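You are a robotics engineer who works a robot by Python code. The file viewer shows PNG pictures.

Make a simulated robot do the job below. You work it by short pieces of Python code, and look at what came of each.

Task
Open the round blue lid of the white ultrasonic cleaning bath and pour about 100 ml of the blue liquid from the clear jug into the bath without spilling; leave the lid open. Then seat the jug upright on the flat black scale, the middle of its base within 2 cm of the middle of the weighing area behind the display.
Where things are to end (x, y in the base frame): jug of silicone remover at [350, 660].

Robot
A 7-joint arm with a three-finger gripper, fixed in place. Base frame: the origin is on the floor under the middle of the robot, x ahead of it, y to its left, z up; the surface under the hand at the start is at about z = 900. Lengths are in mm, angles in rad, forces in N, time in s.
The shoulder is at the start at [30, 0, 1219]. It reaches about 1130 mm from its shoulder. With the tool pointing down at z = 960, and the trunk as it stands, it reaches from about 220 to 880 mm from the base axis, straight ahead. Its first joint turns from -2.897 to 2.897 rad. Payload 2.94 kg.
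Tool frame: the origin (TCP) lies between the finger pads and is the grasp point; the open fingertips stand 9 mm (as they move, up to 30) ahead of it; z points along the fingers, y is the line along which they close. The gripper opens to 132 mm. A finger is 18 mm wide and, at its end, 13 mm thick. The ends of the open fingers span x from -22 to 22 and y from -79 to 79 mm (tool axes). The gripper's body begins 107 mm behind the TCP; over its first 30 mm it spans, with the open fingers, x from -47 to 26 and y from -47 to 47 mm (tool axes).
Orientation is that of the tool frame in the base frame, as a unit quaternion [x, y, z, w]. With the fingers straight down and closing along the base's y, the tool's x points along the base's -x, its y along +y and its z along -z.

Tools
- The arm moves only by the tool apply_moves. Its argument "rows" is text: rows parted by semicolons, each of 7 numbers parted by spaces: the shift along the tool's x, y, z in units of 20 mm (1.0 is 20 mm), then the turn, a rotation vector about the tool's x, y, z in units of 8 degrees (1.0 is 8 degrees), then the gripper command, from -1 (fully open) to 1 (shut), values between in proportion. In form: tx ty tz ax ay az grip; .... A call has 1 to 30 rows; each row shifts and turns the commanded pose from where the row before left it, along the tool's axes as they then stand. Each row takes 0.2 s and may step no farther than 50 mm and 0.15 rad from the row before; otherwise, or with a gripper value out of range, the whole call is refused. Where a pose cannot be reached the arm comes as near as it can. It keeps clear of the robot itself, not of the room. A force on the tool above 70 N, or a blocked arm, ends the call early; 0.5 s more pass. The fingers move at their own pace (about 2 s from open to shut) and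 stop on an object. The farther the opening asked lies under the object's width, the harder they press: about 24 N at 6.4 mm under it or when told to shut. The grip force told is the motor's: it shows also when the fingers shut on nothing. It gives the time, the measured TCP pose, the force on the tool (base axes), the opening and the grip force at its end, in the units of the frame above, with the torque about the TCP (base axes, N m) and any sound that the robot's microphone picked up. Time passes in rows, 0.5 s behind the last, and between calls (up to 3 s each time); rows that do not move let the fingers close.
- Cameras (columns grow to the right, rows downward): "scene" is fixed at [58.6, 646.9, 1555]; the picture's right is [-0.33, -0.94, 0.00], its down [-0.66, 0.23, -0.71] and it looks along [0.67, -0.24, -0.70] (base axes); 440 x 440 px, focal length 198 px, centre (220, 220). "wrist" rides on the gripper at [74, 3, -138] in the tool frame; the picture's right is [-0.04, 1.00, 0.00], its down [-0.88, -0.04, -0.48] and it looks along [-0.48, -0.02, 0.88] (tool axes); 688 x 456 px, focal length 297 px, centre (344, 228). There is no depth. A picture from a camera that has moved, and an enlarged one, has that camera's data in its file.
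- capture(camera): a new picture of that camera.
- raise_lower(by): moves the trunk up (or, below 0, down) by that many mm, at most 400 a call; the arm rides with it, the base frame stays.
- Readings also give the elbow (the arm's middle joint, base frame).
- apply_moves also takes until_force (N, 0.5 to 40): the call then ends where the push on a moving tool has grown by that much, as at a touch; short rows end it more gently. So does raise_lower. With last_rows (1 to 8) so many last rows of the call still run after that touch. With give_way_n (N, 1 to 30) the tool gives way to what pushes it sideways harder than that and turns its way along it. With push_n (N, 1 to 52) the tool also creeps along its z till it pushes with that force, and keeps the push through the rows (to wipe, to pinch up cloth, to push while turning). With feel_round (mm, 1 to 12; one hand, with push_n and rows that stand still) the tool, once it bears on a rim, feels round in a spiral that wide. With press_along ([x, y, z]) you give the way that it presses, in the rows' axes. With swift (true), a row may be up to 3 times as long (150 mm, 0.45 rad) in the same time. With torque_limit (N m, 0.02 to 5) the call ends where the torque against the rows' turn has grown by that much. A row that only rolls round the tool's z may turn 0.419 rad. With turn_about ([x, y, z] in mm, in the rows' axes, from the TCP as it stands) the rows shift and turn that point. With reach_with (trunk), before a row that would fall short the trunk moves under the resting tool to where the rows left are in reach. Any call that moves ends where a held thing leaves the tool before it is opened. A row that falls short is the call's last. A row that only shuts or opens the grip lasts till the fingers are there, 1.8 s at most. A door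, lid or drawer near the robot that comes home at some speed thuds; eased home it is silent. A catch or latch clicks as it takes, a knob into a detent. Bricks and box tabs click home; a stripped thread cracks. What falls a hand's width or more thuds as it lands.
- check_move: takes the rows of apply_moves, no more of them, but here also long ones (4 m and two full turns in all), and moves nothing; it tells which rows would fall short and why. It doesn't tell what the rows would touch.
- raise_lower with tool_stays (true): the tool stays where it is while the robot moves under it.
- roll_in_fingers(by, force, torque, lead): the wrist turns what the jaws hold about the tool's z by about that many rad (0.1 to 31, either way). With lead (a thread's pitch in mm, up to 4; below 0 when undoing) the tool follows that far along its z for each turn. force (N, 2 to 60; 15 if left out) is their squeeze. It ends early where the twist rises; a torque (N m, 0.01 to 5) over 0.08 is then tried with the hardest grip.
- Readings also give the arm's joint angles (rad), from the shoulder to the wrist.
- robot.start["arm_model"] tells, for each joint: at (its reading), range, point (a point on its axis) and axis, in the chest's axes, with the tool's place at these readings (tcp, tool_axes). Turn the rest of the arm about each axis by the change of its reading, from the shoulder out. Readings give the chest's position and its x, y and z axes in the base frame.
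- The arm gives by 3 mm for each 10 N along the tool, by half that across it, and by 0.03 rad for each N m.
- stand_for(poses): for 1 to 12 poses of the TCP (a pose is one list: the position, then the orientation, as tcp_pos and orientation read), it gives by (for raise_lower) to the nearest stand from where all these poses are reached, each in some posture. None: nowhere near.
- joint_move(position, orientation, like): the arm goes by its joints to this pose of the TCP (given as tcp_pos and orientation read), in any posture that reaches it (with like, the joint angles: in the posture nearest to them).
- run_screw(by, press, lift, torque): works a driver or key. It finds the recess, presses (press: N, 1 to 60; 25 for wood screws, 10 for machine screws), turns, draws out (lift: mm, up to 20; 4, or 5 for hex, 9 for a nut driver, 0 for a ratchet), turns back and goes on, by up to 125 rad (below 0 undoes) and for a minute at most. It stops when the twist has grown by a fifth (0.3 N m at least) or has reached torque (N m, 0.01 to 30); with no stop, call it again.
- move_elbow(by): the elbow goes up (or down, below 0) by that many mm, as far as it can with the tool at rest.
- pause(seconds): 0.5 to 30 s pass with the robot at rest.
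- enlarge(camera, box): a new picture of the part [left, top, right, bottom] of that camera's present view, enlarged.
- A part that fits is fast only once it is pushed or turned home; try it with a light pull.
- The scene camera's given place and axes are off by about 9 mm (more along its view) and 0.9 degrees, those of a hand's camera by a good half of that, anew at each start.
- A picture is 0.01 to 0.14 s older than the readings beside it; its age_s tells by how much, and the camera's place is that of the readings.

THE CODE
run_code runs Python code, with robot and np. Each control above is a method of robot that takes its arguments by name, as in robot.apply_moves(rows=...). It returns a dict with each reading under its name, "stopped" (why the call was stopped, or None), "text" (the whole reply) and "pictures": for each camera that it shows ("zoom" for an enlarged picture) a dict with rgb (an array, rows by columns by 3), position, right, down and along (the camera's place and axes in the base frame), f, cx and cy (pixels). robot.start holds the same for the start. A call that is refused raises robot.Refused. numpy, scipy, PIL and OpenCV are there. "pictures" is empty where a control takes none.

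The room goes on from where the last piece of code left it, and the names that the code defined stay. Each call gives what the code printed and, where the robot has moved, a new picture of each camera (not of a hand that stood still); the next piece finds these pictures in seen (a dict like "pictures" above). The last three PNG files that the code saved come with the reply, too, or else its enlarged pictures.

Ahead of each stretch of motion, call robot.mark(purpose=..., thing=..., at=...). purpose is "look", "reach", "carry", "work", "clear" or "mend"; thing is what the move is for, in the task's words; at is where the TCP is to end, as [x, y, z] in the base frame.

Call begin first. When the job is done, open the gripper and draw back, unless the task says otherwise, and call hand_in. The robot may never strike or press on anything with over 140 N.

Request:
begin()

```text
The code runs in /workdir/runs/start0.
clock: 0.0
tcp_pos: [418.2, 463.6, 1343.2]
orientation: [0.0, 1.0, -0.001, -0.001]
force: [0.0, -0.4, 1.8]
ft_torque: [-0.01, 0.0, -0.02]
grip_width: 131.9
finger_force: 0.1
joint angles: [-0.874, 0.274, 0.103, 1.321, 0.0, 1.438, 0.874]
elbow: [145.6, 136.9, 1626.7]
trunk travel left (down, up): [-283.0, 257.0]
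chest position: [3.6, 5.4, 1218.2]
chest axes: [[1.0, 0.0004, -0.0032], [-0.0004, 1.0, -0.0042], [0.0032, 0.0042, 1.0]]
at 0 s; pictures: scene, wrist
```

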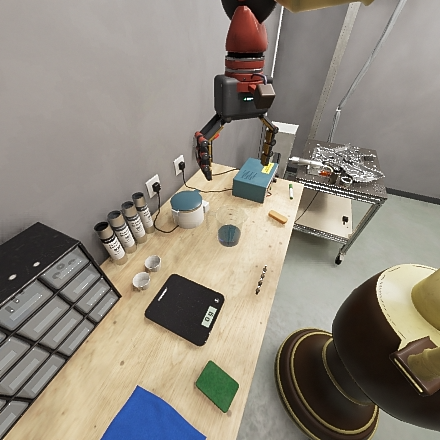

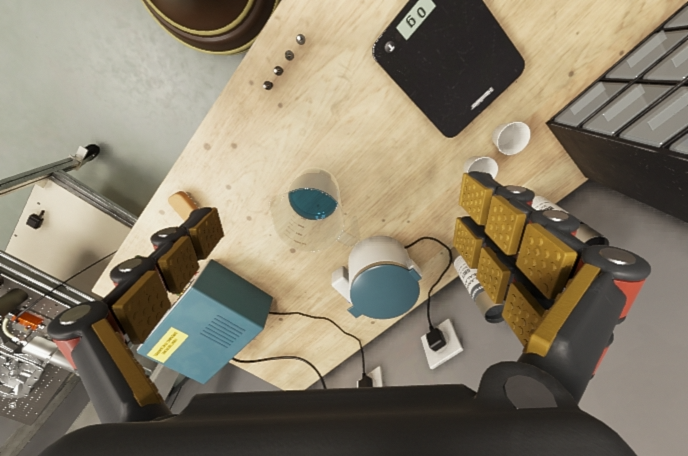

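```python
from PIL import Image
print(robot.start.keys())
print(robot.start['arm_model'])
for k,p in robot.start['pictures'].items():
    print(k,{a:b for a,b in p.items() if a!='rgb'})
z1=robot.enlarge(camera='wrist',box=[255,150,365,260])['pictures']['zoom']
z2=robot.enlarge(camera='wrist',box=[320,220,440,340])['pictures']['zoom']
z3=robot.enlarge(camera='scene',box=[160,170,260,270])['pictures']['zoom']
for z in (z1,z2,z3): print(z['rgb'].shape,{a:b for a,b in z.items() if a!='rgb'})
```

```text
dict_keys(['stopped', 'text', 'clock', 'tcp_pos', 'orientation', 'force', 'ft_torque', 'grip_width', 'finger_force', 'joint angles', 'elbow', 'trunk travel left (down, up)', 'chest position', 'chest axes', 'pictures', 'arm_model'])
{'at': [-0.87424, 0.27471, 0.10263, 1.32174, 0.00035, 1.4385, 0.87371], 'range': [[-2.86234, 2.86234], [-1.46608, 2.05949], [-0.45379, 1.65806], [0.03491, 2.56563], [-2.86234, 2.86234], [-2.00713, 2.00713], [-3.00197, 3.00197]], 'point': [[26.7, -4.4, -176.8], [26.1, -5.1, 1.1], [64.3, 40.5, 216.7], [141.4, 132.6, 409.9], [228.8, 237.0, 434.9], [407.5, 450.7, 400.4], [407.9, 451.2, 330.4]], 'axis': [[0.0032, 0.0042, -1.0], [-0.767, 0.6416, 0.0002], [-0.767, 0.6416, 0.0002], [-0.767, 0.6416, 0.0002], [0.6367, 0.7613, -0.1228], [-0.767, 0.6416, 0.0005], [0.0055, 0.0074, -1.0]], 'slides': [False, False, False, False, False, False, False], 'tcp': [409.0, 452.7, 132.5], 'tool_axes': [[-1.0, -0.0004, -0.0055], [-0.0005, 1.0, 0.0074], [0.0055, 0.0074, -1.0]]}
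scene {'position': array([  58.6,  646.9, 1555. ]), 'right': array([-0.3333, -0.9428,  0.    ]), 'down': array([-0.6592,  0.2331, -0.7149]), 'along': array([ 0.674 , -0.2383, -0.6992]), 'f': 197.8, 'cx': 220.0, 'cy': 220.0, 'age_s': 0.091}
wrist {'position': array([ 343.2,  465.6, 1480.6]), 'right': array([0.0435, 0.9991, 0.    ]), 'down': array([ 0.8797, -0.0382,  0.4741]), 'along': array([ 0.4737, -0.0206, -0.8804]), 'f': 296.6, 'cx': 344.0, 'cy': 228.0, 'age_s': 0.1}
(456, 688, 3) {'position': array([ 343.2,  465.6, 1480.6]), 'right': array([0.0435, 0.9991, 0.    ]), 'down': array([ 0.8797, -0.0382,  0.4741]), 'along': array([ 0.4737, -0.0206, -0.8804]), 'f': 1229.4, 'cx': 484.9, 'cy': 323.3, 'age_s': 0.1}
(456, 688, 3) {'position': array([ 343.2,  465.6, 1480.6]), 'right': array([0.0435, 0.9991, 0.    ]), 'down': array([ 0.8797, -0.0382,  0.4741]), 'along': array([ 0.4737, -0.0206, -0.8804]), 'f': 1127.0, 'cx': 207.2, 'cy': 30.4, 'age_s': 0.1}
(440, 440, 3) {'position': array([  58.6,  646.9, 1555. ]), 'right': array([-0.3333, -0.9428,  0.    ]), 'down': array([-0.6592,  0.2331, -0.7149]), 'along': array([ 0.674 , -0.2383, -0.6992]), 'f': 870.4, 'cx': 264.0, 'cy': 220.0, 'age_s': 0.091}
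at 0 s; pictures: 002_zoom.png, 003_zoom.png, 004_zoom.png
```

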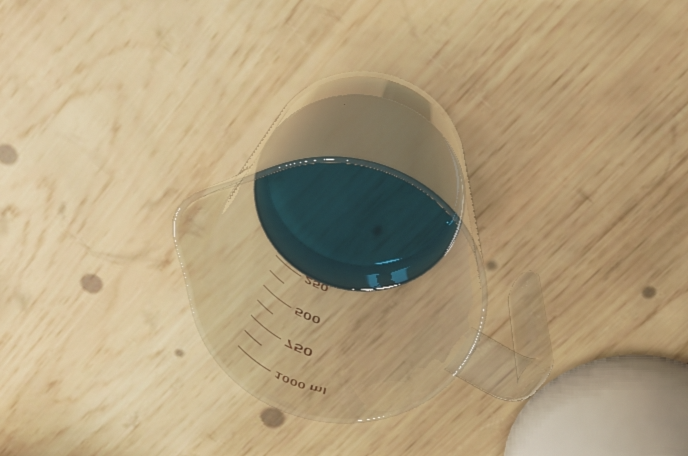

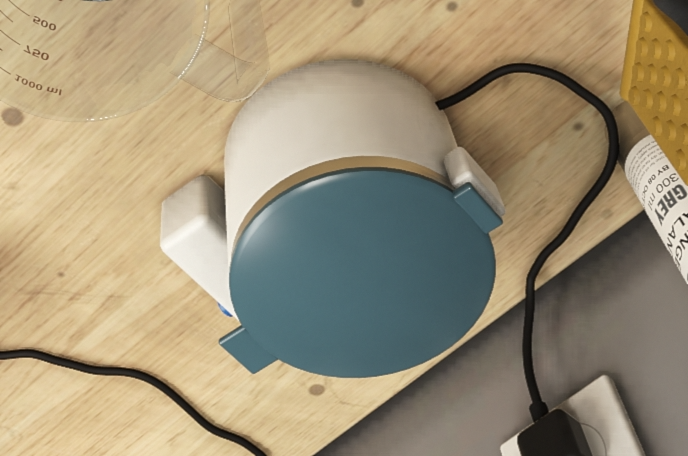

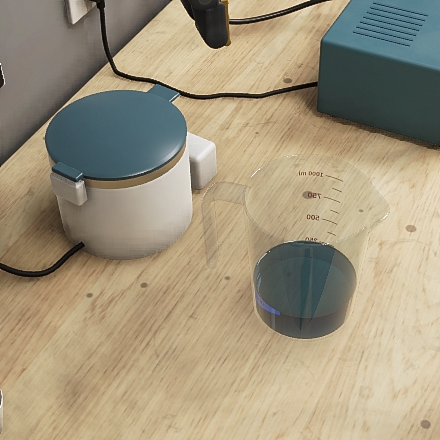

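```python
from scipy.spatial.transform import Rotation as Rot
def ray(p,u,v):
    d=np.array(p['along'])+np.array(p['right'])*(u-p['cx'])/p['f']+np.array(p['down'])*(v-p['cy'])/p['f']
    return np.array(p['position'],float),d/np.linalg.norm(d)
def onz(p,u,v,z):
    o,d=ray(p,u,v); return o+d*(z-o[2])/d[2]
def tri(*obs):
    A=np.zeros((3,3));b=np.zeros(3)
    rs=[ray(*o) for o in obs]
    for o,d in rs:
        M=np.eye(3)-np.outer(d,d);A+=M;b+=M@o
    x=np.linalg.solve(A,b)
    return x.round(1),[round(float(np.linalg.norm(np.cross(x-o,d))),1) for o,d in rs]
def proj(p,X):
    d=np.array(X,float)-p['position'];w=d@p['along']
    return np.stack([p['cx']+p['f']*(d@p['right'])/w,p['cy']+p['f']*(d@p['down'])/w],-1)
def zoom(cam,box): return robot.enlarge(camera=cam,box=box)['pictures']['zoom']
s_bath=zoom('scene',[164,180,216,232])
s_jug=zoom('scene',[201,198,253,250])
s_scale=zoom('scene',[135,260,235,360])
```

```text
at 0 s; pictures: 005_zoom.png, 006_zoom.png, 007_zoom.png
```

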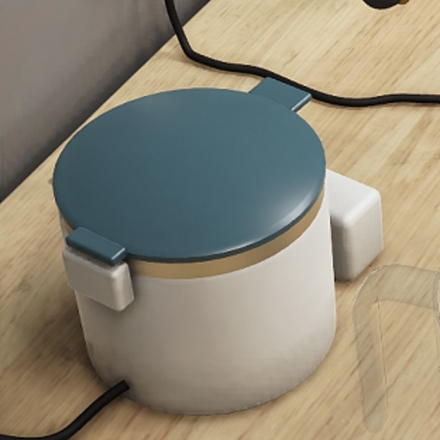

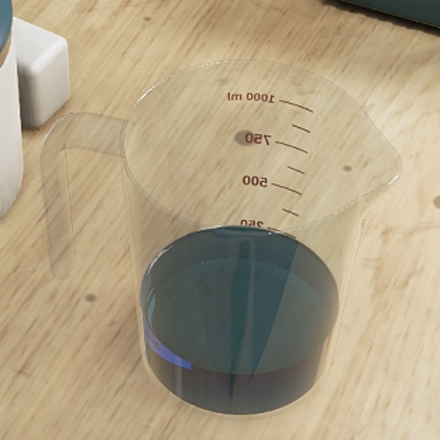

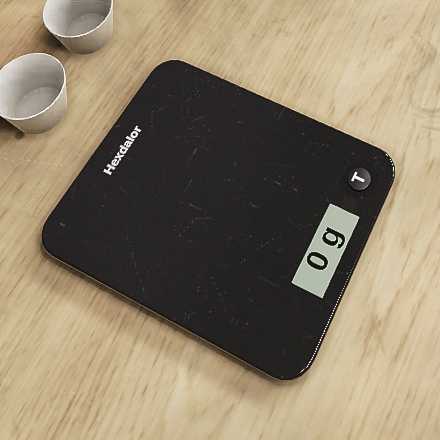

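```python
pairs={
'tabA':((z2,219,341),(s_bath,311,94)),
'tabB':((z2,254,374),(s_bath,266,77)),
'h1':((z2,454,194),(s_bath,126,247)),
'h2':((z2,468,183),(s_bath,112,261)),
'h3':((z2,502,221),(s_bath,65,238)),
'h4':((z2,488,233),(s_bath,80,226)),
'spout':((z1,177,207),(s_jug,402,170)),
'k1':((z1,272,417),(s_jug,243,137)),
'k2':((z1,91,283),(z3,411,228)),
'k3':((z1,179,353),(s_jug,347,168)),
'k4':((z1,490,265),(s_jug,91,297)),
'k5':((z1,649,292),(z3,89,295)),
'k6':((z2,316,389),(z3,287,80)),
'm1000':((z1,238,346),(s_jug,313,111)),
'm750':((z1,251,316),(s_jug,307,152)),
'm500':((z1,264,285),(s_jug,302,194)),
'cord':((z2,438,104),(s_bath,128,385)),
}
for k,v in pairs.items(): print(k,tri(*v))
w_scale=zoom('wrist',[350,0,560,145])
w_parts=zoom('wrist',[230,20,340,100])
s_parts=zoom('scene',[235,255,285,305])
```

```text
tabA (array([854.7, 458.8, 956.1]), [10.7, 10.7])
tabB (array([890. , 479. , 949.5]), [9.8, 9.8])
h1 (array([731.3, 592.7, 976.2]), [9.2, 9.2])
h2 (array([727.3, 601.2, 972.2]), [9.5, 9.5])
h3 (array([755. , 621.8, 971.3]), [8.8, 8.8])
h4 (array([761.3, 613.3, 972.8]), [7.9, 7.9])
spout (array([ 534.7,  347.5, 1027.9]), [13.8, 13.8])
k1 (array([744. , 334.6, 859.4]), [15.9, 15.9])
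k2 (array([636.8, 254.2, 882.2]), [16.2, 16.2])
k3 (array([690.7, 289.7, 869.2]), [15.8, 15.8])
k4 (array([646.8, 466.5, 862.8]), [13.1, 13.1])
k5 (array([709.5, 586.1, 804.3]), [37.5, 37.5])
k6 (array([ 557.2,  474. , 1223.4]), [38.7, 38.7])
m1000 (array([619.4, 353.1, 992.4]), [13.6, 13.6])
m750 (array([618.3, 354.9, 965.8]), [13.8, 13.8])
m500 (array([615.3, 357.3, 939. ]), [13.8, 13.8])
cord (array([740.6, 604.6, 868.3]), [10.0, 10.0])
at 0 s; pictures: 008_zoom.png, 009_zoom.png, 010_zoom.png
```

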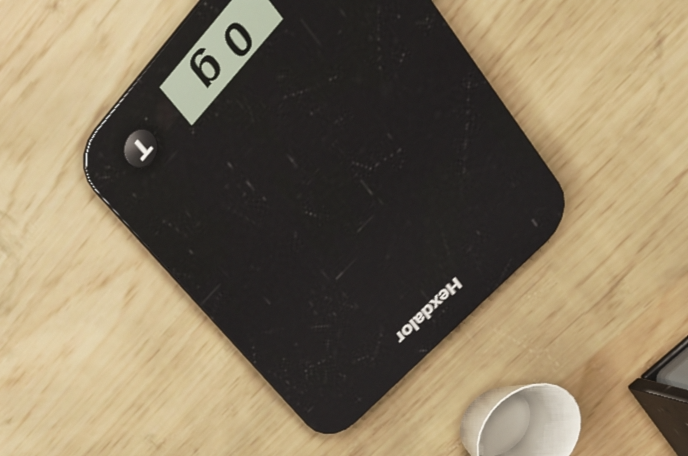

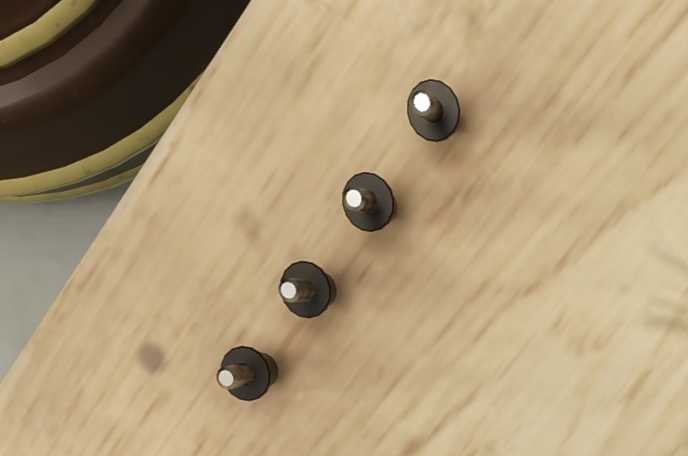

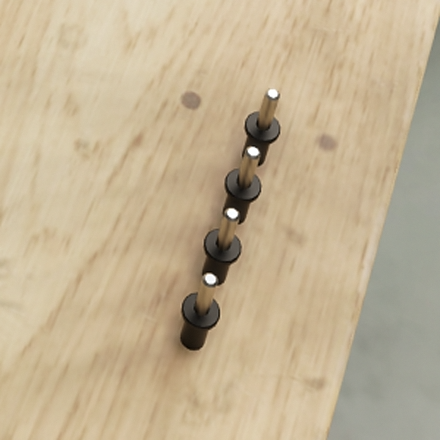

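```python
import cv2
def mosaic(cam,S=4,region=None):
    base=robot.capture(camera=cam)['pictures'][cam]
    H,W=base['rgb'].shape[:2]
    x0,y0,x1,y1=region or (0,0,W,H)
    out=np.zeros(((y1-y0)*S,(x1-x0)*S,3),np.uint8)
    P={k:v for k,v in base.items() if k!='rgb'}
    P['f']=base['f']*S;P['cx']=(base['cx']-x0)*S;P['cy']=(base['cy']-y0)*S
    tw,th=W//S,H//S
    xs=sorted(set([min(x,W-tw) for x in range(x0,x1,tw-2)]));ys=sorted(set([min(y,H-th) for y in range(y0,y1,th-2)]))
    for x in xs:
        for y in ys:
            z=zoom(cam,[x,y,x+tw,y+th])
            s=P['f']/z['f']
            M=np.array([[s,0,P['cx']-s*z['cx']+0.5*(s-1)],[0,s,P['cy']-s*z['cy']+0.5*(s-1)]])
            w=cv2.warpAffine(z['rgb'],M,out.shape[1::-1]);m=cv2.warpAffine(np.full(z['rgb'].shape[:2],255,np.uint8),M,out.shape[1::-1])
            out[m==255]=w[m==255]
    P['rgb']=out
    return P
MS=mosaic('scene');MW=mosaic('wrist')
Image.fromarray(MS['rgb']).save('ms.png');Image.fromarray(MW['rgb']).resize((1720,1140)).save('mw.png')
```

```text
at 0 s; pictures: ms.png, mw.png
```

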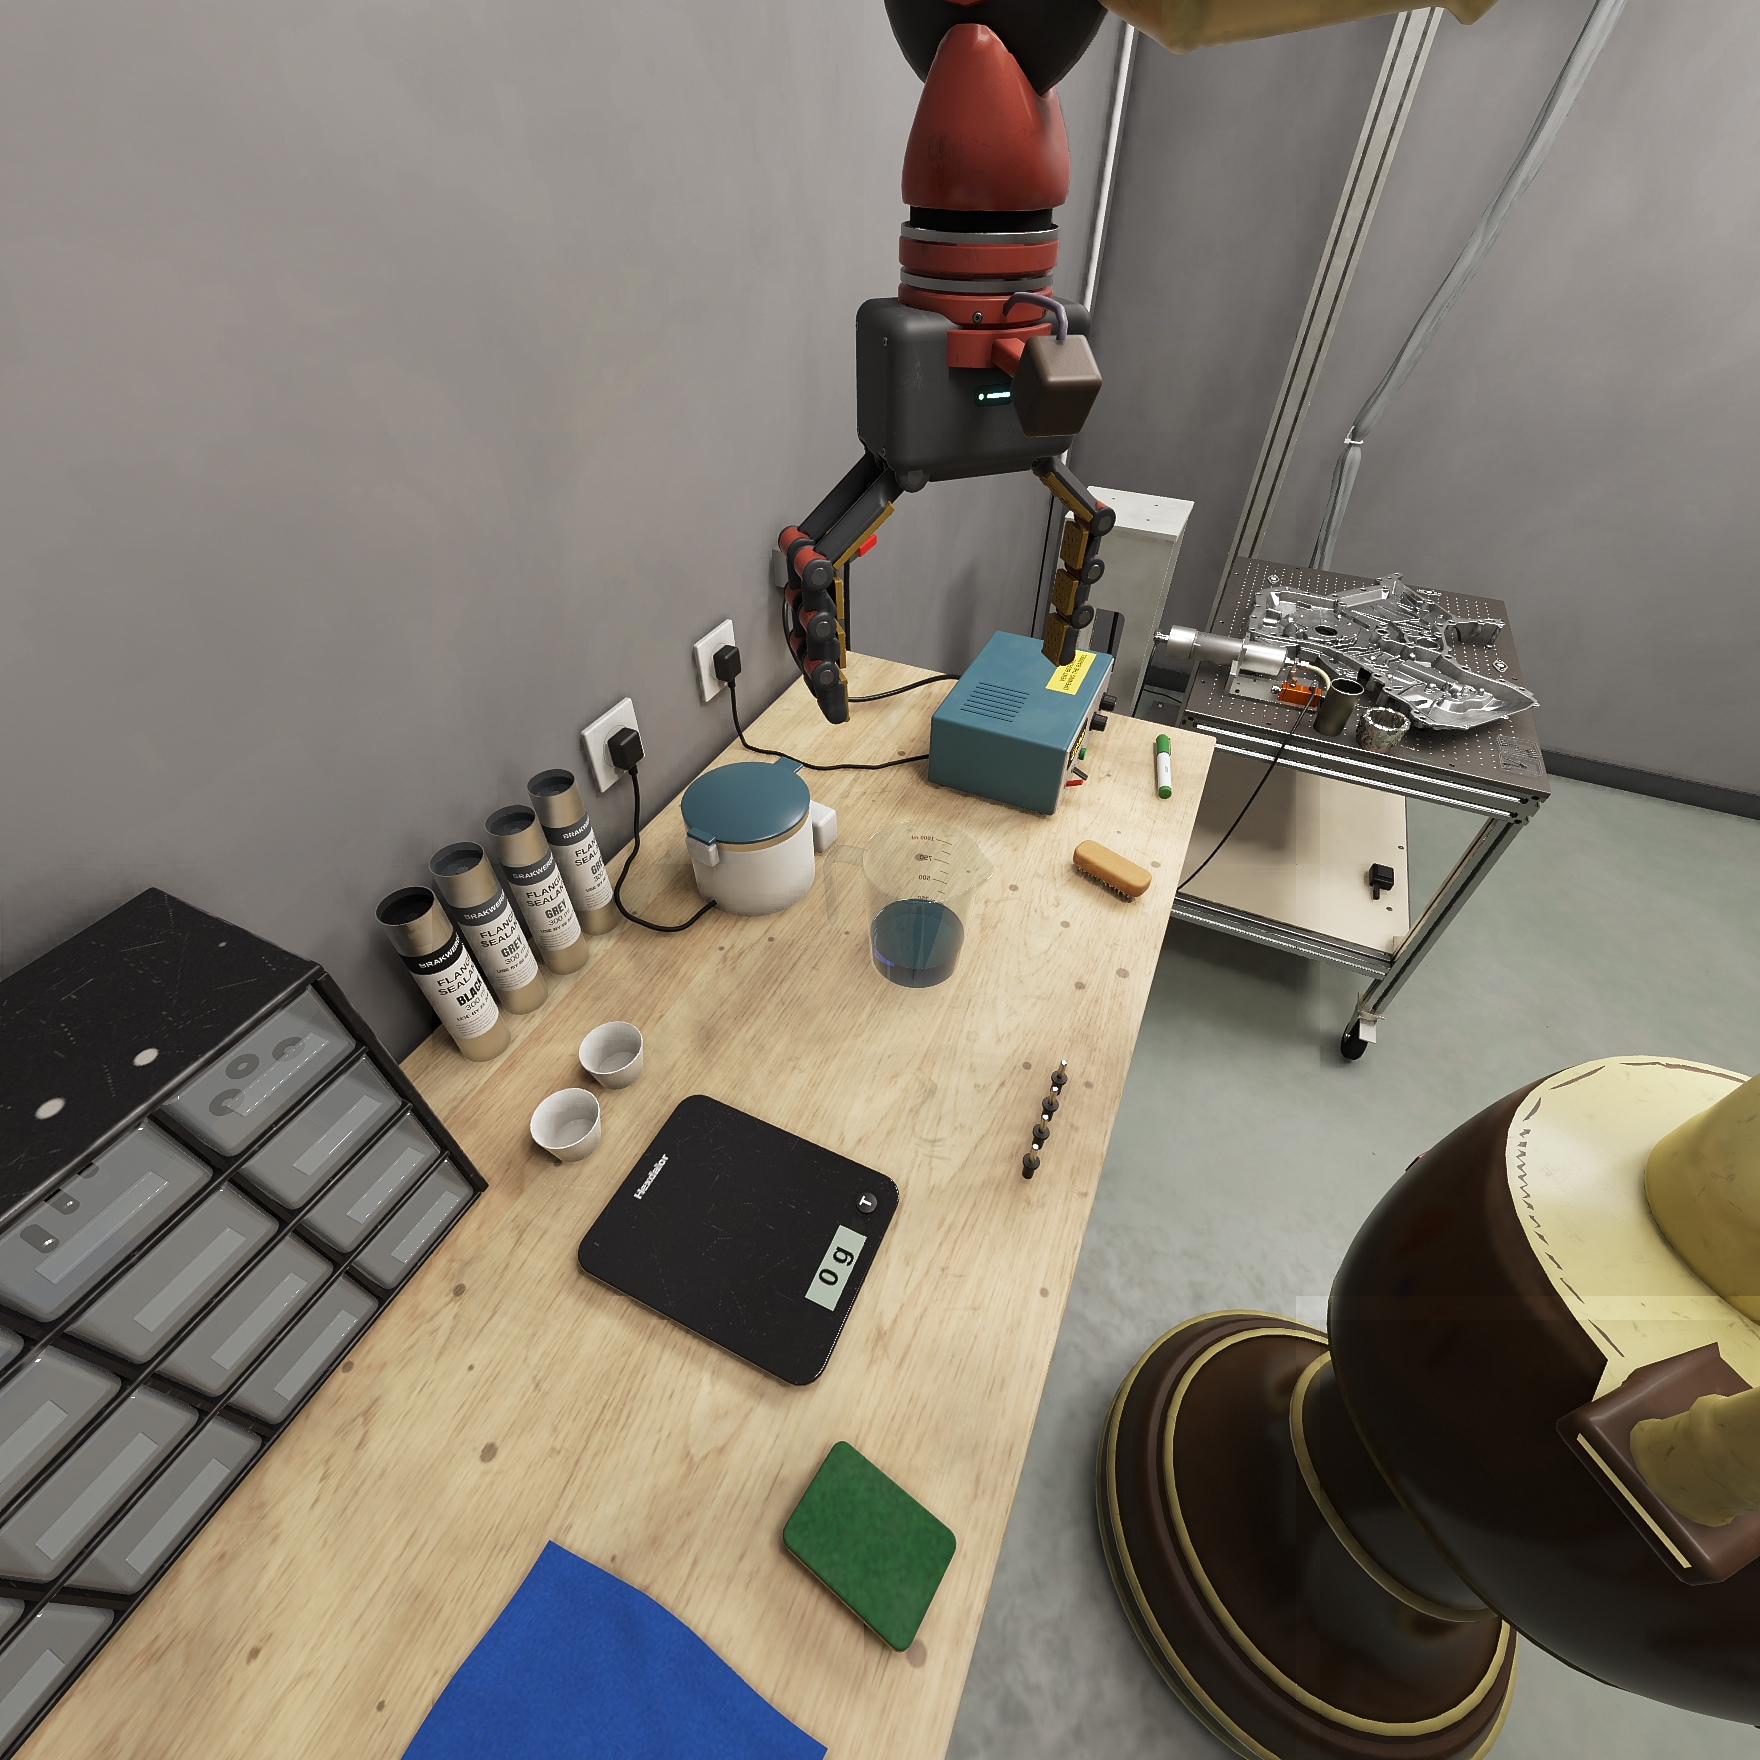

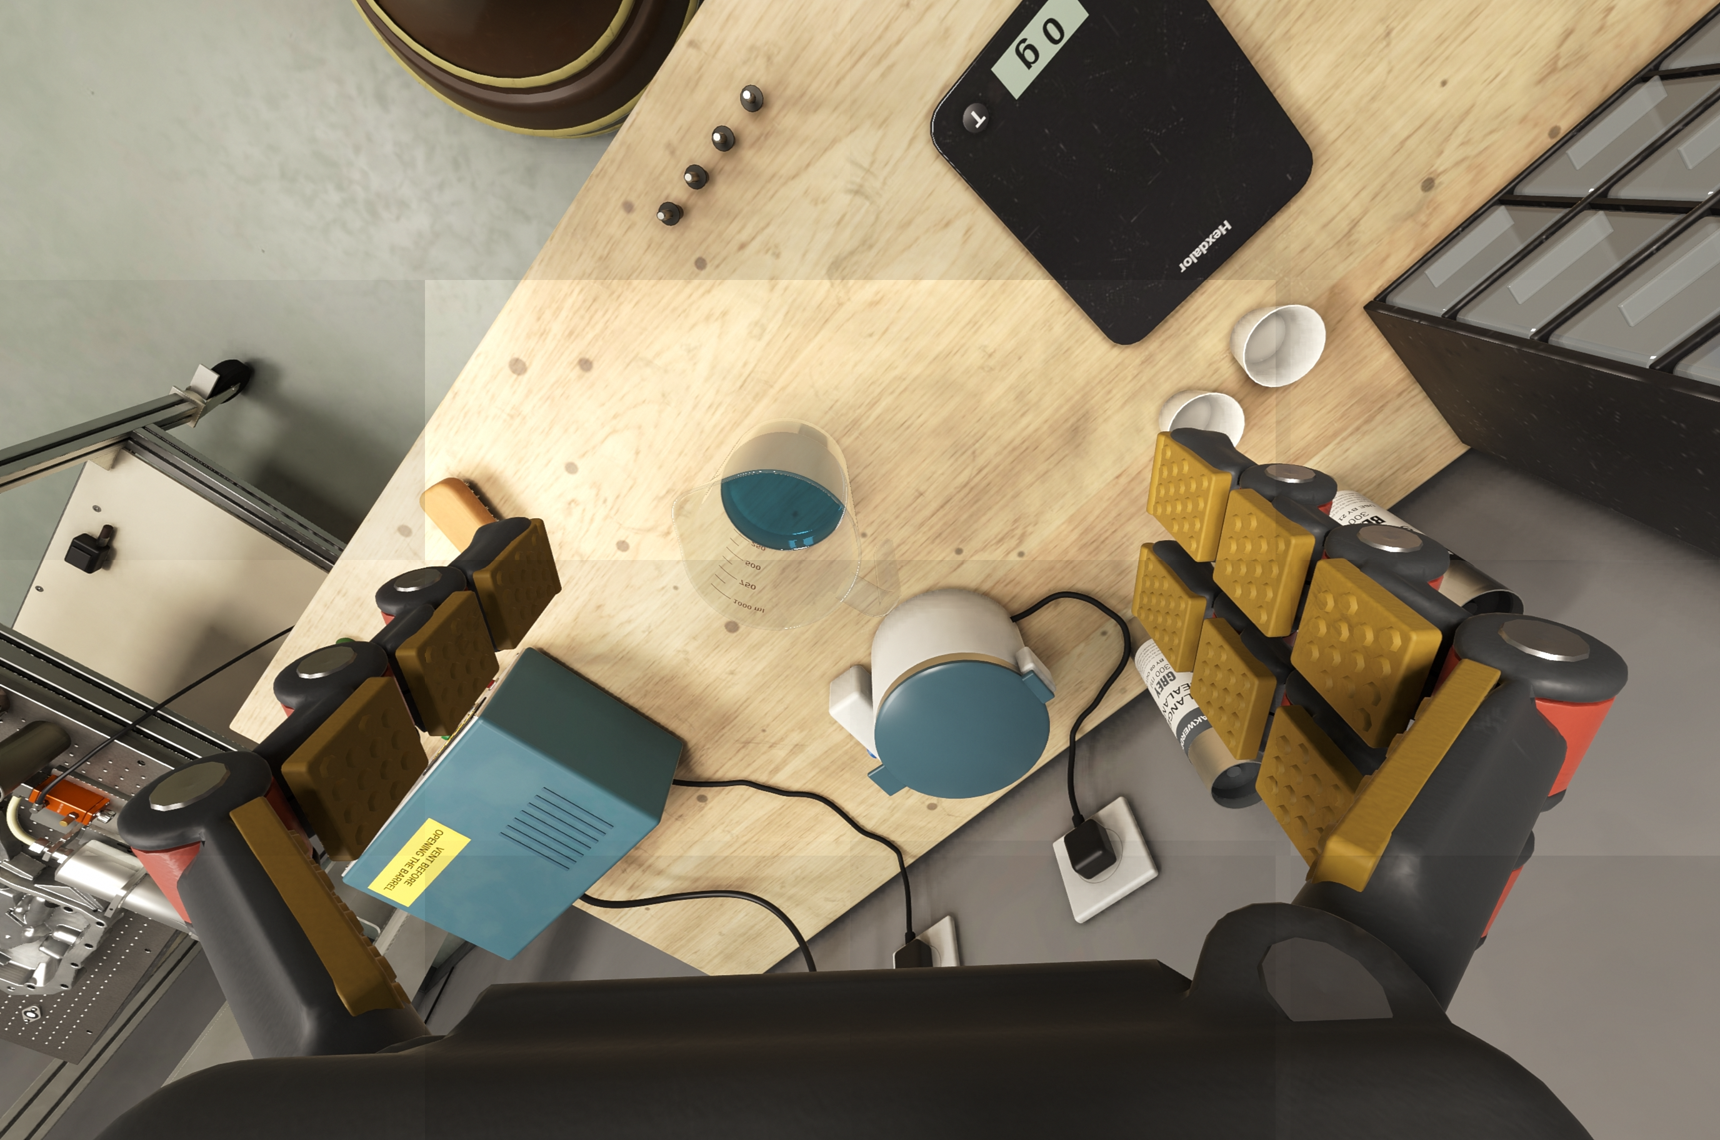

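```python
from scipy.optimize import least_squares
def refine(P,u,v,r=9):
    g=cv2.GaussianBlur(P['rgb'].astype(np.float32).mean(2),(0,0),1)
    u0,v0=int(round(u)),int(round(v));a=g[v0-r:v0+r+1,u0-r:u0+r+1]
    t=(a.min()+np.percentile(a,85))/2;w=(a<t).astype(float)
    yy,xx=np.mgrid[-r:r+1,-r:r+1]
    return u0+(w*xx).sum()/w.sum()+.5,v0+(w*yy).sum()/w.sum()+.5
kn=[((518,366),(1122,973)),((586,365),(1080,986)),((571,468),(1064,924)),((623,546),(1013,887)),((701,263),(1027,1066)),((628,206),(1089,1085)),((404,530),(1154,864)),((732,626),(919,857)),((959,551),(771,939)),((1021,554),(721,948)),((701,798),(901,753)),((1428,185),(459,1290)),((1444,83),(471,1367))]
table=[((MW,*refine(MW,a[0]*1.6,a[1]*1.6,16)),(MS,*refine(MS,*b,7))) for a,b in kn]
table.append(((MW,1554*1.6,132*1.6),(MS,348,1366)))
free=[pairs[k] for k in ['tabA','tabB','h2','h3','m1000','m750','m500','spout']]
free+=[((w_parts,422,102),(s_parts,210,279)),((w_parts,354,198),(s_parts,232,213)),((w_parts,288,290),(s_parts,253,151)),((w_parts,225,378),(s_parts,273,93))]
scalep=[((w_scale,160,87),(s_scale,359,217)),((w_scale,192,125),(s_scale,329,204)),((w_scale,283,18),(s_scale,291,283))]
caps=[((1288,473),(826,676)),((1390,538),(822,629)),((1546,639),(818,574)),((416,579),(1084,617)),((326,661),(1094,570)),((188,786),(1103,520))]
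caps=[((MW,a[0]*1.6,a[1]*1.6),(MS,*b)) for a,b in caps]
def corr(p,x):
    # x: dpos (cam axes), rotvec (cam axes)
    B=np.stack([p['right'],p['down'],p['along']],1);U,_,Vt=np.linalg.svd(B);B=U@Vt
    q=dict(p);q['position']=np.array(p['position'])+B@x[:3];B2=B@Rot.from_rotvec(x[3:6]).as_matrix()
    q['right'],q['down'],q['along']=B2.T;return q
T0=np.array(robot.start['tcp_pos']);R0=Rot.from_quat(robot.start['orientation'])
allp=table+free+scalep+caps
X0=np.array([tri(*o)[0] for o in allp])
def res(v):
    xw,xs,zt=v[:6],v[6:12],v[12];X=v[13:].reshape(-1,3);r=[]
    for o,x in zip(allp,X):
        for (p,u,w),c in zip(o,(xw,xs)):
            r+=list((proj(corr(p,c),x)-[u,w])/p['f']/(0.0012 if x[2]<1200 else 0.004))
    n=len(table);r+=list((X[:n,2]-zt)/0.3)
    C=R0.inv().apply(X[-6:]-T0)
    r+=list((C[:3,1]+C[3:,1])/1)+list((C[:3,2]-C[3:,2])/1)+list((C[:3,0]-23.5)/1.5)+list((C[3:,0]-10.5)/1.5)
    r+=list(xw[:3]/4)+list(xw[3:]/0.007)+list(xs[:3]/[7,7,12])+list(xs[3:]/0.013)
    return np.array(r)
sol=least_squares(res,np.r_[np.zeros(12),880,X0.ravel()],x_scale='jac',loss='soft_l1')
v=sol.x;np.set_printoptions(suppress=True,precision=3,linewidth=150)
print(v[:3],np.degrees(v[3:6]),v[6:9],np.degrees(v[9:12]),v[12],sol.cost)
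X=v[13:].reshape(-1,3);print(np.c_[X,res(v)[:4*len(X)].reshape(-1,4)].round(1))
print(R0.inv().apply(X[-6:]-T0))
cov=np.linalg.inv(sol.jac.T@sol.jac);print(np.sqrt(np.diag(cov))[:13],np.sqrt(np.diag(cov))[13+3*14:13+3*15])
```

```text
[3.571 1.285 1.991] [-0.033  0.272  0.187] [ 7.478 -2.017 -8.349] [0.247 0.953 0.258] 898.1848253646068 9.27452337430997
[[ 467.8  202.1  898.2    0.     0.     0.     0. ]
 [ 468.4  254.5  898.2    0.     0.     0.1   -0. ]
 [ 551.7  224.3  898.2   -0.1    0.    -0.1    0.1]
 [ 625.2  252.6  898.2   -0.     0.    -0.     0. ]
 [ 400.2  354.   898.2   -0.    -0.1   -0.1   -0.1]
 [ 361.2  308.6  898.2    0.     0.1    0.1    0.2]
 [ 602.    68.1  898.2    0.2   -0.     0.3   -0.2]
 [ 712.9  337.   898.2   -0.5   -0.    -0.8    0.2]
 [ 644.1  546.1  898.2   -0.2   -0.1   -0.3   -0.1]
 [ 649.6  601.   898.2   -0.2   -0.1   -0.3    0. ]
 [ 921.8  275.5  898.2   -0.1   -0.7   -0.3   -4.6]
 [ 371.8  868.3  898.2   -0.1   -0.3   -0.3   -0.4]
 [ 311.9  859.7  898.2   -0.1   -0.4   -0.3   -0.4]
 [ 343.7  943.9  898.2   -0.1    0.2    0.     0.3]
 [ 787.2  458.8 1018.1    0.2    0.2    0.4    0.3]
 [ 815.3  477.3 1015.3    0.     0.     0.1    0. ]
 [ 689.6  588.8 1015.6    0.4    0.4    0.8    0.6]
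 [ 713.7  607.5 1016.5    0.3    0.3    0.5    0.4]
 [ 599.1  354.6 1020.    -0.1   -0.1   -0.2   -0. ]
 [ 598.8  355.9  993.3   -0.1   -0.    -0.2   -0. ]
 [ 596.7  357.8  966.6   -0.2   -0.1   -0.4   -0.1]
 [ 523.8  346.1 1044.7    0.1    0.     0.1    0. ]
 [ 302.4  405.5  948.     0.1    0.     0.1    0. ]
 [ 323.5  384.6  948.5    0.1    0.     0.1   -0. ]
 [ 344.7  363.4  948.6    0.1    0.     0.2   -0. ]
 [ 365.8  342.   948.1    0.1    0.     0.2   -0. ]
 [ 293.1  557.7  916.9    0.1    0.     0.1    0. ]
 [ 310.   575.   915.6    0.2    0.1    0.2    0.1]
 [ 267.4  616.8  916.4   -0.    -0.    -0.    -0. ]
 [ 394.7  541.6 1359.4    0.1    0.    -0.1   -0. ]
 [ 394.6  542.6 1385.2   -0.1   -0.1   -0.2   -0.4]
 [ 394.3  543.1 1411.5   -0.     0.1    0.    -0. ]
 [ 407.9  385.4 1359.8    0.1   -0.1   -0.1   -0.2]
 [ 408.   384.8 1385.5   -0.1   -0.    -0.2    0.3]
 [ 408.   384.5 1411.8   -0.     0.     0.3    0.2]]
[[ 23.567  77.927 -16.264]
 [ 23.683  78.946 -42.105]
 [ 24.013  79.38  -68.365]
 [ 10.365 -78.224 -16.434]
 [ 10.264 -78.84  -42.16 ]
 [ 10.327 -79.231 -68.391]]
[ 0.811  2.227  3.989  0.005  0.004  0.005  3.224  5.812 10.28   0.004  0.006  0.004 16.02 ] [12.274  2.743 13.864]
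at 0 s; pictures: none, as the robot has not moved
```

```python
xw,xs,zt=v[:6].copy(),v[6:12].copy(),v[12]
cw=lambda p:corr(p,xw); cs=lambda p:corr(p,xs)
def T2(a,b): return tri((cw(a[0]),*a[1:]),(cs(b[0]),*b[1:]))
for k in ['h1','h4','cord']: print(k,T2(*pairs[k]))
def circ(obs,x0):
    def r(x):
        return np.array([np.linalg.norm(onz(p,u,w,x[2])[:2]-x[:2])-x[3] for p,pts in obs for u,w in pts])
    s=least_squares(r,x0);return s.x.round(1),s.fun.round(1)
print('lid',circ([(cw(z2),[(230,280),(250,222),(300,182),(370,167),(440,185),(496,268),(470,330),(420,365),(350,378),(290,365),(240,325)]),(cs(s_bath),[(54,185),(75,135),(130,98),(200,88),(326,165),(305,212),(250,248),(165,264),(62,215)])],[750,535,1015,65]))
print('jug rim',circ([(cw(z1),[(255,174),(325,158),(400,175),(460,222),(486,300),(470,355),(420,407),(365,422),(290,412),(225,368),(195,315)]),(cs(s_jug),[(124,150),(137,102),(180,70),(240,59),(300,70),(345,102),(300,234),(245,227),(190,222),(140,190)])],[560,390,1045,58]))
print('liquid',circ([(cw(z1),[(255,180),(262,225),(300,272),(360,291),(420,280),(455,240),(350,94),(290,115),(430,125)]),(cs(s_jug),[(141,295),(160,255),(200,232),(245,226),(300,240),(330,275),(337,305),(320,345),(280,368),(230,374),(180,358)])],[560,390,940,48]))
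print('wall',[onz(cs(MS),u,w,zt).round(0) for u,w in [(402,1062),(640,830),(800,675)]],[onz(cw(MW),u*1.6,w*1.6,zt).round(0) for u,w in [(1466,447),(1040,765),(770,970)]])
print('front',[onz(cs(MS),u,w,zt).round(0) for u,w in [(1216,738),(1100,1180),(955,1750)]])
print('box',[T2((MW,a[0]*1.6,a[1]*1.6),(MS,*b)) for a,b in [((657,826),(932,716)),((478,718),(1064,752)),((512,958),(997,631)),((343,880),(1113,655))]])
print('sock',[T2((MW,a[0]*1.6,a[1]*1.6),(MS,*b)) for a,b in [((1080,922),(628,698)),((1156,876),(584,738))]])
print('handle',T2((z1,482,334),(s_jug,122,152)),T2((z1,455,374),(s_jug,130,120)),T2((z1,527,272),(s_jug,60,280)),T2((z1,540,385),(s_jug,55,128)))
print('block',T2((z2,163,245),(s_bath,378,195)),T2((z2,205,175),(s_bath,348,282)))
print('tubes',[onz(cs(MS),u,w,zt).round(0) for u,w in [(600,920),(567,960),(527,998),(487,1045)]], T2((MW,1238*1.6,785*1.6),(MS,551,783)))
print('scale',[onz(cs(s_scale),u,w,916).round(0) for u,w in [(168,53),(403,157),(297,388),(34,245),(291,283),(329,204),(359,217),(323,298)]])
a=zoom('wrist',[268,165,358,255]);b=zoom('wrist',[325,262,385,322]);c=zoom('wrist',[325,205,370,255])
```

```text
h1 (array([ 692.6,  581. , 1020.3]), [0.4, 0.4])
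h4 (array([ 718.2,  599.6, 1019.3]), [0.4, 0.4])
cord (array([704.3, 592.3, 916.5]), [0.3, 0.3])
lid (array([ 750.4,  536.3, 1014.1,   71.9]), array([-1.7, -0.6,  0.6,  0.5, -1. , -0.7, -0.1,  0.5,  0.2, -0.2,  0.1, -1.9, -0.8,  2.7,  0.5, -0.7, -0.4,  0.9,  2.9, -0.7]))
jug rim (array([ 566.5,  403.6, 1042.8,   58.5]), array([ 1.6,  0.6, -0.2,  0.1,  0.1, -0.1,  1.6,  0.8,  0.2, -0.1,  0.2, -1.7, -0.7,  0.8,  0.9, -0.3, -3.6,  3.7, -3.8, -0.1, -0. ]))
liquid (array([567.6, 402.7, 935.8,  50.1]), array([-0.4, -0.4,  0.1, -0.1,  1.8,  0.3,  0.7,  0.6, -0.5, -0.8, -1.1, -1. ,  0.1,  1.8, -0.7, -0.8, -0.1, -0.3,  0.5,  0.2]))
wall [array([612., 922., 898.]), array([883., 656., 898.]), array([1190.,  354.,  898.])] [array([568., 961., 898.]), array([898., 635., 898.]), array([1223.,  321.,  898.])]
front [array([ 807., -178.,  898.]), array([276., 348., 898.]), array([ 15., 604., 898.])]
box [(array([ 853.3,  267.7, 1003.5]), [0.0, 0.0]), (array([ 723.7,  146.1, 1004.4]), [1.7, 1.7]), (array([1001.4,  104.4, 1023.5]), [1.0, 1.0]), (array([ 892.1,  -23.6, 1017.4]), [0.8, 0.8])]
sock [(array([ 909.9,  631.7, 1071.6]), [0.3, 0.3]), (array([ 862.6,  689.8, 1062.7]), [3.5, 3.5])]
handle (array([ 588.6,  458.4, 1035.3]), [1.6, 1.6]) (array([ 608.1,  446.8, 1034.9]), [0.8, 0.8]) (array([614.3, 481.8, 929.4]), [0.6, 0.6]) (array([ 614.6,  482.1, 1035.3]), [1.1, 1.1])
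block (array([777.8, 426.3, 945.5]), [0.2, 0.2]) (array([759.5, 452.4, 901.1]), [0.4, 0.4])
tubes [array([739., 722., 898.]), array([691., 762., 898.]), array([651., 805., 898.]), array([604., 845., 898.])] (array([ 741.3,  722.6, 1090.9]), [0.7, 0.7])
scale [array([475., 663., 916.]), array([324., 511., 916.]), array([206., 631., 916.]), array([355., 781., 916.]), array([268., 617., 916.]), array([310., 575., 916.]), array([293., 558., 916.]), array([251., 599., 916.])]
at 0 s; pictures: 063_zoom.png, 064_zoom.png, 065_zoom.png
```

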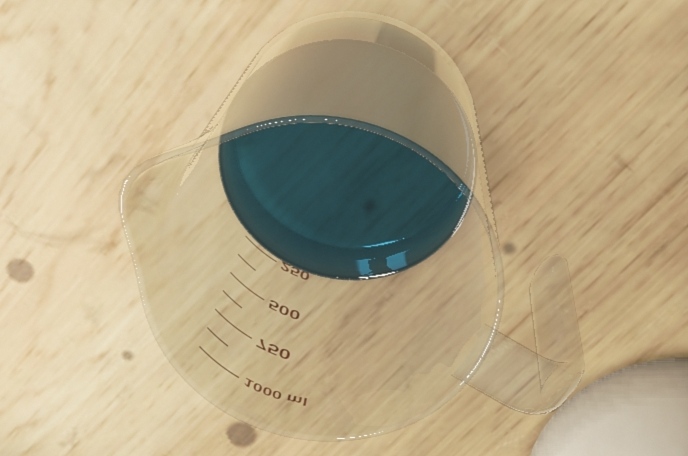

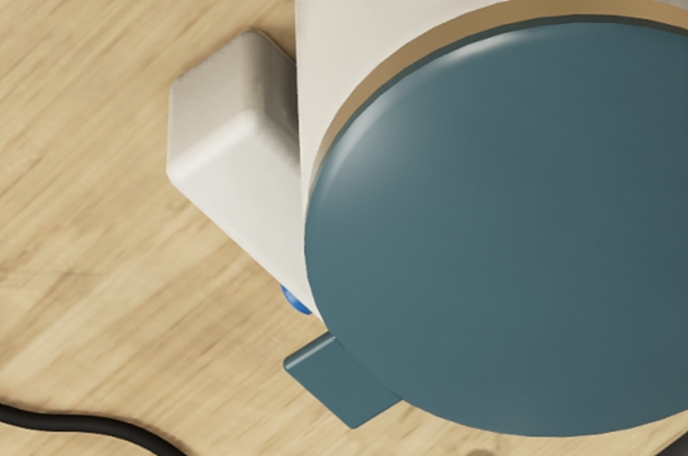

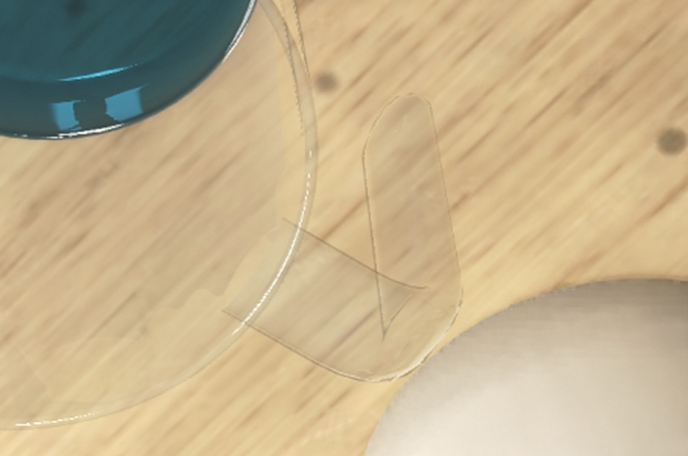

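```python
AM=robot.start['arm_model']
CH=np.array(robot.start['chest position']);CA=np.array(robot.start['chest axes']).T
lo,hi=np.array(AM['range']).T
def fk(q,dz=0,full=False):
    R=np.eye(3);t=np.zeros(3);P=[];A=[]
    for i in range(7):
        p=np.array(AM['point'][i]);a=np.array(AM['axis'][i]);a=a/np.linalg.norm(a)
        P.append(R@p+t);A.append(R@a)
        Ri=Rot.from_rotvec(a*(q[i]-AM['at'][i])).as_matrix()
        t=t+R@(p-Ri@p);R=R@Ri
    c=CH+[0,0,dz]
    p=CA@(R@AM['tcp']+t)+c;Rt=CA@R@np.array(AM['tool_axes']).T
    if full: return p,Rt,np.array(P)@CA.T+c,np.array(A)@CA.T
    return p,Rt
def ik(q,p,R,dz=0):
    q=np.array(q,float)
    for _ in range(60):
        pp,RR,P,A=fk(q,dz,True)
        e=np.r_[(p-pp)/300,(R*Rot.from_matrix(RR).inv()).as_rotvec()]
        if np.linalg.norm(e)<1e-4:break
        J=np.r_[np.cross(A,pp-P).T/300,A.T]
        q=np.clip(q+J.T@np.linalg.solve(J@J.T+1e-3*np.eye(6),e),lo,hi)
    return q,np.linalg.norm(e)
def ori(yaw,pitch,roll=0):
    y,p=np.radians([yaw,pitch])
    z=np.array([np.cos(y)*np.cos(p),np.sin(y)*np.cos(p),-np.sin(p)]);x=np.array([np.cos(y)*np.sin(p),np.sin(y)*np.sin(p),np.cos(p)])
    return Rot.from_matrix(np.stack([x,np.cross(z,x),z],1))*Rot.from_rotvec([0,0,np.radians(roll)])
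def hd(a): return np.array([np.cos(np.radians(a)),np.sin(np.radians(a)),0])
UP=np.array([0,0,1.])
def lin(a,b,n):
    rv=(a[1].inv()*b[1]).as_rotvec()
    return [(a[0]+(b[0]-a[0])*s,a[1]*Rot.from_rotvec(rv*s)) for s in np.linspace(0,1,n+1)[1:]]
def sim(q,keys,dz=0,n=12):
    p,R=fk(q,dz);cur=(p,Rot.from_matrix(R))
    for name,k in keys:
        me=0;m6=9;ms=0
        for p,R in lin(cur,k,n):
            q2,e=ik(q,p,R,dz);me=max(me,e);m6=min(m6,abs(q2[5]));ms=max(ms,abs(q2-q).max());q=q2
        P=fk(q,dz,True)[2]
        print(f'{name:8s}',q.round(2),'err %.3f min|j6| %.2f step %.2f'%(me,m6,ms),'wrist',P[5].round(0),'elb',P[3].round(0));cur=k
    return q
q0=np.array(robot.start['joint angles']);print(fk(q0)[0])
B=np.array([750.4,536.3,1014]);er=hd(-53);eh=hd(37);J=np.array([567,403,898.])
def plan(ag=118,pg=30,sp=135):
    Rh=ori(72,30);tip=np.array([9,-76,9.])
    H=B-76*er
    K=[('hook',(B+78*er-8*UP-Rh.apply(tip),Rh))]
    for f in (30,60,100): K.append(('lid%d'%f,(H+145*(er*np.cos(np.radians(f))+UP*np.sin(np.radians(f)))-Rh.apply(tip),Rh)))
    Rg=ori(ag,pg);G=J+75*UP
    K+=[('pre',(G-Rg.apply([0,0,110]),Rg)),('grasp',(G,Rg))]
    lip=Rg.inv().apply(J+145*UP+72*hd(236)-G)
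    Rz=Rot.from_rotvec(UP*np.radians(sp-236));n=np.cross(UP,hd(sp))
    K.append(('lift',(G+100*UP,Rg)))
    for t,h,b in ((0,140,80),(40,70,45),(60,30,30),(75,20,25),(0,140,80)):
        R=Rot.from_rotvec(n*np.radians(t))*Rz*Rg
        K.append(('tilt%d'%t,(B+h*UP-b*hd(sp)-R.apply(lip),R)))
    K.append(('scale',(np.array([350,660,991.]),ori(85,pg))))
    return K
for dz in (0,-150,150):
    print(dz);sim(q0,plan(),dz)
t=zoom('scene',[245,120,295,170])
```

```text
[ 413.164  458.835 1348.024]
0
hook     [-0.28  1.12  0.21  0.83  1.37  0.82  1.23] err 0.000 min|j6| 0.82 step 0.12 wrist [ 794.  218. 1137.] elb [ 441.  118. 1330.]
lid30    [-0.31  0.98  0.21  0.92  1.33  0.81  1.31] err 0.000 min|j6| 0.81 step 0.01 wrist [ 777.  241. 1217.] elb [ 418.  125. 1390.]
lid60    [-0.38  0.87  0.21  1.    1.32  0.76  1.37] err 0.000 min|j6| 0.76 step 0.01 wrist [ 745.  283. 1270.] elb [ 390.  143. 1433.]
lid100   [-0.5   0.79  0.24  1.07  1.38  0.65  1.37] err 0.000 min|j6| 0.65 step 0.01 wrist [ 686.  361. 1287.] elb [ 355.  179. 1458.]
pre      [-0.16  0.79  0.38  1.2   0.98  1.41  0.74] err 0.000 min|j6| 0.73 step 0.08 wrist [ 721.  114. 1162.] elb [ 405.   62. 1427.]
grasp    [-0.3   0.81  0.43  1.23  1.09  1.28  0.69] err 0.000 min|j6| 1.28 step 0.01 wrist [ 676.  198. 1107.] elb [ 400.  114. 1405.]
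lift     [-0.3   0.67  0.39  1.29  1.06  1.33  0.8 ] err 0.000 min|j6| 1.28 step 0.01 wrist [ 676.  198. 1207.] elb [ 368.  104. 1468.]
tilt0    [-0.54  0.46  1.4   0.03  2.34 -0.29  0.91] err 0.000 min|j6| 0.18 step 1.09 wrist [ 636.  361. 1218.] elb [ 289.  155. 1314.]
tilt40   [-0.63  0.6   1.43  0.03  1.04 -0.63  1.66] err 0.000 min|j6| 0.30 step 0.18 wrist [ 588.  409. 1109.] elb [ 279.  182. 1268.]
tilt60   [-0.66  0.74  1.38  0.03  0.78 -0.87  1.63] err 0.000 min|j6| 0.65 step 0.03 wrist [ 575.  422. 1044.] elb [ 283.  197. 1234.]
tilt75   [-0.66  0.81  1.34  0.03  0.62 -1.01  1.54] err 0.000 min|j6| 0.88 step 0.01 wrist [ 573.  424. 1015.] elb [ 287.  201. 1217.]
tilt0    [-0.54  0.47  1.06  0.56  1.66 -0.21  1.6 ] err 0.000 min|j6| 0.21 step 0.12 wrist [ 636.  361. 1218.] elb [ 310.  167. 1386.]
scale    [-0.96 -0.05  1.63  0.81  2.02  0.5   0.79] err 0.221 min|j6| 0.02 step 0.63 wrist [ 330.  429. 1125.] elb [ 151.  174. 1399.]
-150
hook     [-0.28  0.95  0.15  0.88  1.22  0.87  1.45] err 0.000 min|j6| 0.87 step 0.10 wrist [ 794.  218. 1137.] elb [ 414.  110. 1264.]
lid30    [-0.31  0.87  0.11  0.91  1.14  0.88  1.59] err 0.000 min|j6| 0.87 step 0.01 wrist [ 777.  241. 1217.] elb [ 391.  117. 1304.]
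lid60    [-0.38  0.8   0.09  0.94  1.1   0.85  1.69] err 0.000 min|j6| 0.85 step 0.01 wrist [ 745.  283. 1270.] elb [ 364.  133. 1335.]
lid100   [-0.5   0.72  0.1   1.02  1.09  0.73  1.75] err 0.000 min|j6| 0.73 step 0.01 wrist [ 686.  361. 1287.] elb [ 328.  164. 1358.]
pre      [-0.16  0.63  0.28  1.25  0.96  1.53  0.91] err 0.000 min|j6| 0.80 step 0.11 wrist [ 721.  114. 1162.] elb [ 358.   54. 1355.]
grasp    [-0.3   0.62  0.35  1.32  1.05  1.37  0.86] err 0.000 min|j6| 1.37 step 0.01 wrist [ 676.  198. 1107.] elb [ 351.   99. 1346.]
lift     [-0.3   0.53  0.28  1.32  1.03  1.45  1.  ] err 0.000 min|j6| 1.37 step 0.01 wrist [ 676.  198. 1207.] elb [ 319.   89. 1388.]
tilt0    [-0.54  0.53  0.4   1.1   1.93 -0.22  1.33] err 0.000 min|j6| 0.05 step 0.17 wrist [ 636.  361. 1218.] elb [ 302.  162. 1363.]
tilt40   [-0.63  0.4   0.96  0.74  1.   -0.65  1.71] err 0.000 min|j6| 0.25 step 0.13 wrist [ 588.  409. 1109.] elb [ 283.  186. 1281.]
tilt60   [-0.66  0.46  1.03  0.68  0.76 -0.89  1.66] err 0.000 min|j6| 0.67 step 0.02 wrist [ 575.  422. 1044.] elb [ 288.  200. 1245.]
tilt75   [-0.66  0.5   1.05  0.65  0.61 -1.03  1.56] err 0.000 min|j6| 0.90 step 0.01 wrist [ 573.  424. 1015.] elb [ 292.  205. 1227.]
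tilt0    [-0.54  0.52  0.42  1.09  1.94 -0.22  1.31] err 0.000 min|j6| 0.22 step 0.23 wrist [ 636.  361. 1218.] elb [ 302.  162. 1362.]
scale    [-0.96 -0.29  1.5   0.97  1.6   0.45  1.26] err 0.000 min|j6| 0.02 step 0.18 wrist [ 330.  429. 1125.] elb [ 121.  131. 1325.]
150
hook     [-0.28  1.41  0.19  0.63  1.43  0.81  1.13] err 0.000 min|j6| 0.81 step 0.18 wrist [ 794.  218. 1137.] elb [ 456.  122. 1357.]
lid30    [-0.31  1.19  0.25  0.8   1.46  0.78  1.12] err 0.000 min|j6| 0.78 step 0.02 wrist [ 777.  241. 1217.] elb [ 444.  134. 1440.]
lid60    [-0.38  1.04  0.29  0.91  1.5   0.73  1.12] err 0.000 min|j6| 0.73 step 0.01 wrist [ 745.  283. 1270.] elb [ 421.  155. 1495.]
lid100   [-0.5   0.95  0.34  0.99  1.62  0.64  1.07] err 0.000 min|j6| 0.64 step 0.01 wrist [ 686.  361. 1287.] elb [ 387.  197. 1523.]
pre      [-0.16  1.03  0.43  1.04  1.    1.34  0.63] err 0.000 min|j6| 0.71 step 0.08 wrist [ 721.  114. 1162.] elb [ 443.   68. 1467.]
grasp    [-0.3   1.09  0.47  1.03  1.13  1.23  0.58] err 0.000 min|j6| 1.23 step 0.01 wrist [ 676.  198. 1107.] elb [ 433.  124. 1435.]
lift     [-0.3   0.89  0.47  1.16  1.11  1.26  0.65] err 0.000 min|j6| 1.23 step 0.02 wrist [ 676.  198. 1207.] elb [ 413.  118. 1518.]
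tilt0    [-0.54  0.74  1.32  0.03  1.6  -0.21  1.66] err 0.313 min|j6| 0.05 step 1.22 wrist [ 636.  361. 1218.] elb [ 312.  168. 1391.]
tilt40   [-0.63  0.97  1.23  0.03  0.87 -0.73  1.88] err 0.000 min|j6| 0.25 step 0.14 wrist [ 588.  409. 1109.] elb [ 305.  202. 1331.]
tilt60   [-0.66  1.16  1.1   0.03  0.7  -0.97  1.75] err 0.000 min|j6| 0.75 step 0.02 wrist [ 575.  422. 1044.] elb [ 308.  216. 1285.]
tilt75   [-0.66  1.25  1.02  0.03  0.58 -1.12  1.63] err 0.000 min|j6| 0.99 step 0.01 wrist [ 573.  424. 1015.] elb [ 310.  219. 1262.]
tilt0    [-0.54  0.72  1.18  0.29  1.18 -0.22  2.09] err 0.000 min|j6| 0.22 step 0.09 wrist [ 636.  361. 1218.] elb [ 327.  177. 1425.]
scale    [-0.96  1.21 -0.18  1.97 -0.57 -0.92  3.  ] err 0.230 min|j6| 0.11 step 0.94 wrist [ 330.  429. 1125.] elb [ 272.  346. 1527.]
at 0 s; pictures: 066_zoom.png
```

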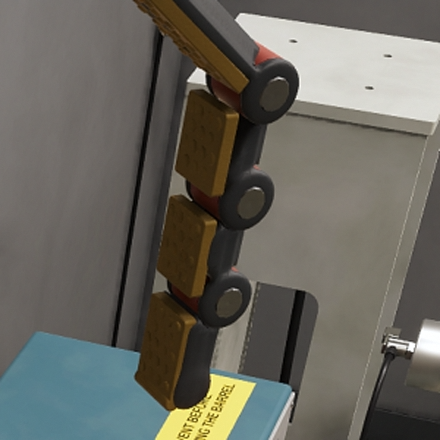

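```python
last=robot.start
def pose(r=None):
    r=r or last
    return np.array(r['tcp_pos'],float),Rot.from_quat(r['orientation'])
def mkrows(start,poses,grip):
    rows=[];p,R=start
    gs=np.broadcast_to(grip,len(poses))
    for (p2,R2),g in zip(poses,gs):
        rows.append(' '.join('%.4f'%x for x in [*(R.inv().apply(p2-p)/20),*(np.degrees((R.inv()*R2).as_rotvec())/8),g]));p,R=p2,R2
    return '; '.join(rows)
def resample(dense,vmax=35,wmax=0.11,ease=2):
    d=[0]+[max(np.linalg.norm(b[0]-a[0])/vmax,(a[1].inv()*b[1]).magnitude()/wmax,1e-9) for a,b in zip(dense,dense[1:])]
    s=np.cumsum(d);n=int(np.ceil(s[-1]+ease))
    k=np.arange(n);w=np.minimum(1,np.minimum(k+1,n-k)/(ease+1));t=np.cumsum(w)/w.sum()*s[-1]
    out=[]
    for x in t:
        i=min(max(np.searchsorted(s,x),1),len(s)-1);f=(x-s[i-1])/(s[i]-s[i-1]);a,b=dense[i-1],dense[i]
        out.append((a[0]+(b[0]-a[0])*f,a[1]*Rot.from_rotvec((a[1].inv()*b[1]).as_rotvec()*f)))
    return out
def show(r): print({k:r.get(k) for k in ['stopped','clock','tcp_pos','orientation','force','ft_torque','grip_width','finger_force','joint angles','trunk travel left (down, up)']},[l for l in r['text'].split('\n') if 'sound' in l or 'heard' in l])
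cmd=pose()
def go(poses,grip,start=None,**kw):
    global last,cmd
    last=robot.apply_moves(rows=mkrows(start or pose(),poses,grip),**kw);cmd=poses[-1];show(last)
    p,R=pose();print('err',(p-cmd[0]).round(1),np.degrees((R*cmd[1].inv()).as_rotvec()).round(2));return last
Rh=ori(72,30);tip=np.array([9,-76,9.])
hook=B+78*er-8*UP-Rh.apply(tip)
pre=hook-Rh.apply([0,0,85])+12*er
path=resample([pose(),(pre,Rh)])
print(len(path),pre,robot.check_move(rows=mkrows(pose(),path,-1))['text'])
```

```text
21 [ 850.297  359.236 1045.206] every row is in reach
at 0 s; pictures: scene, wrist
```

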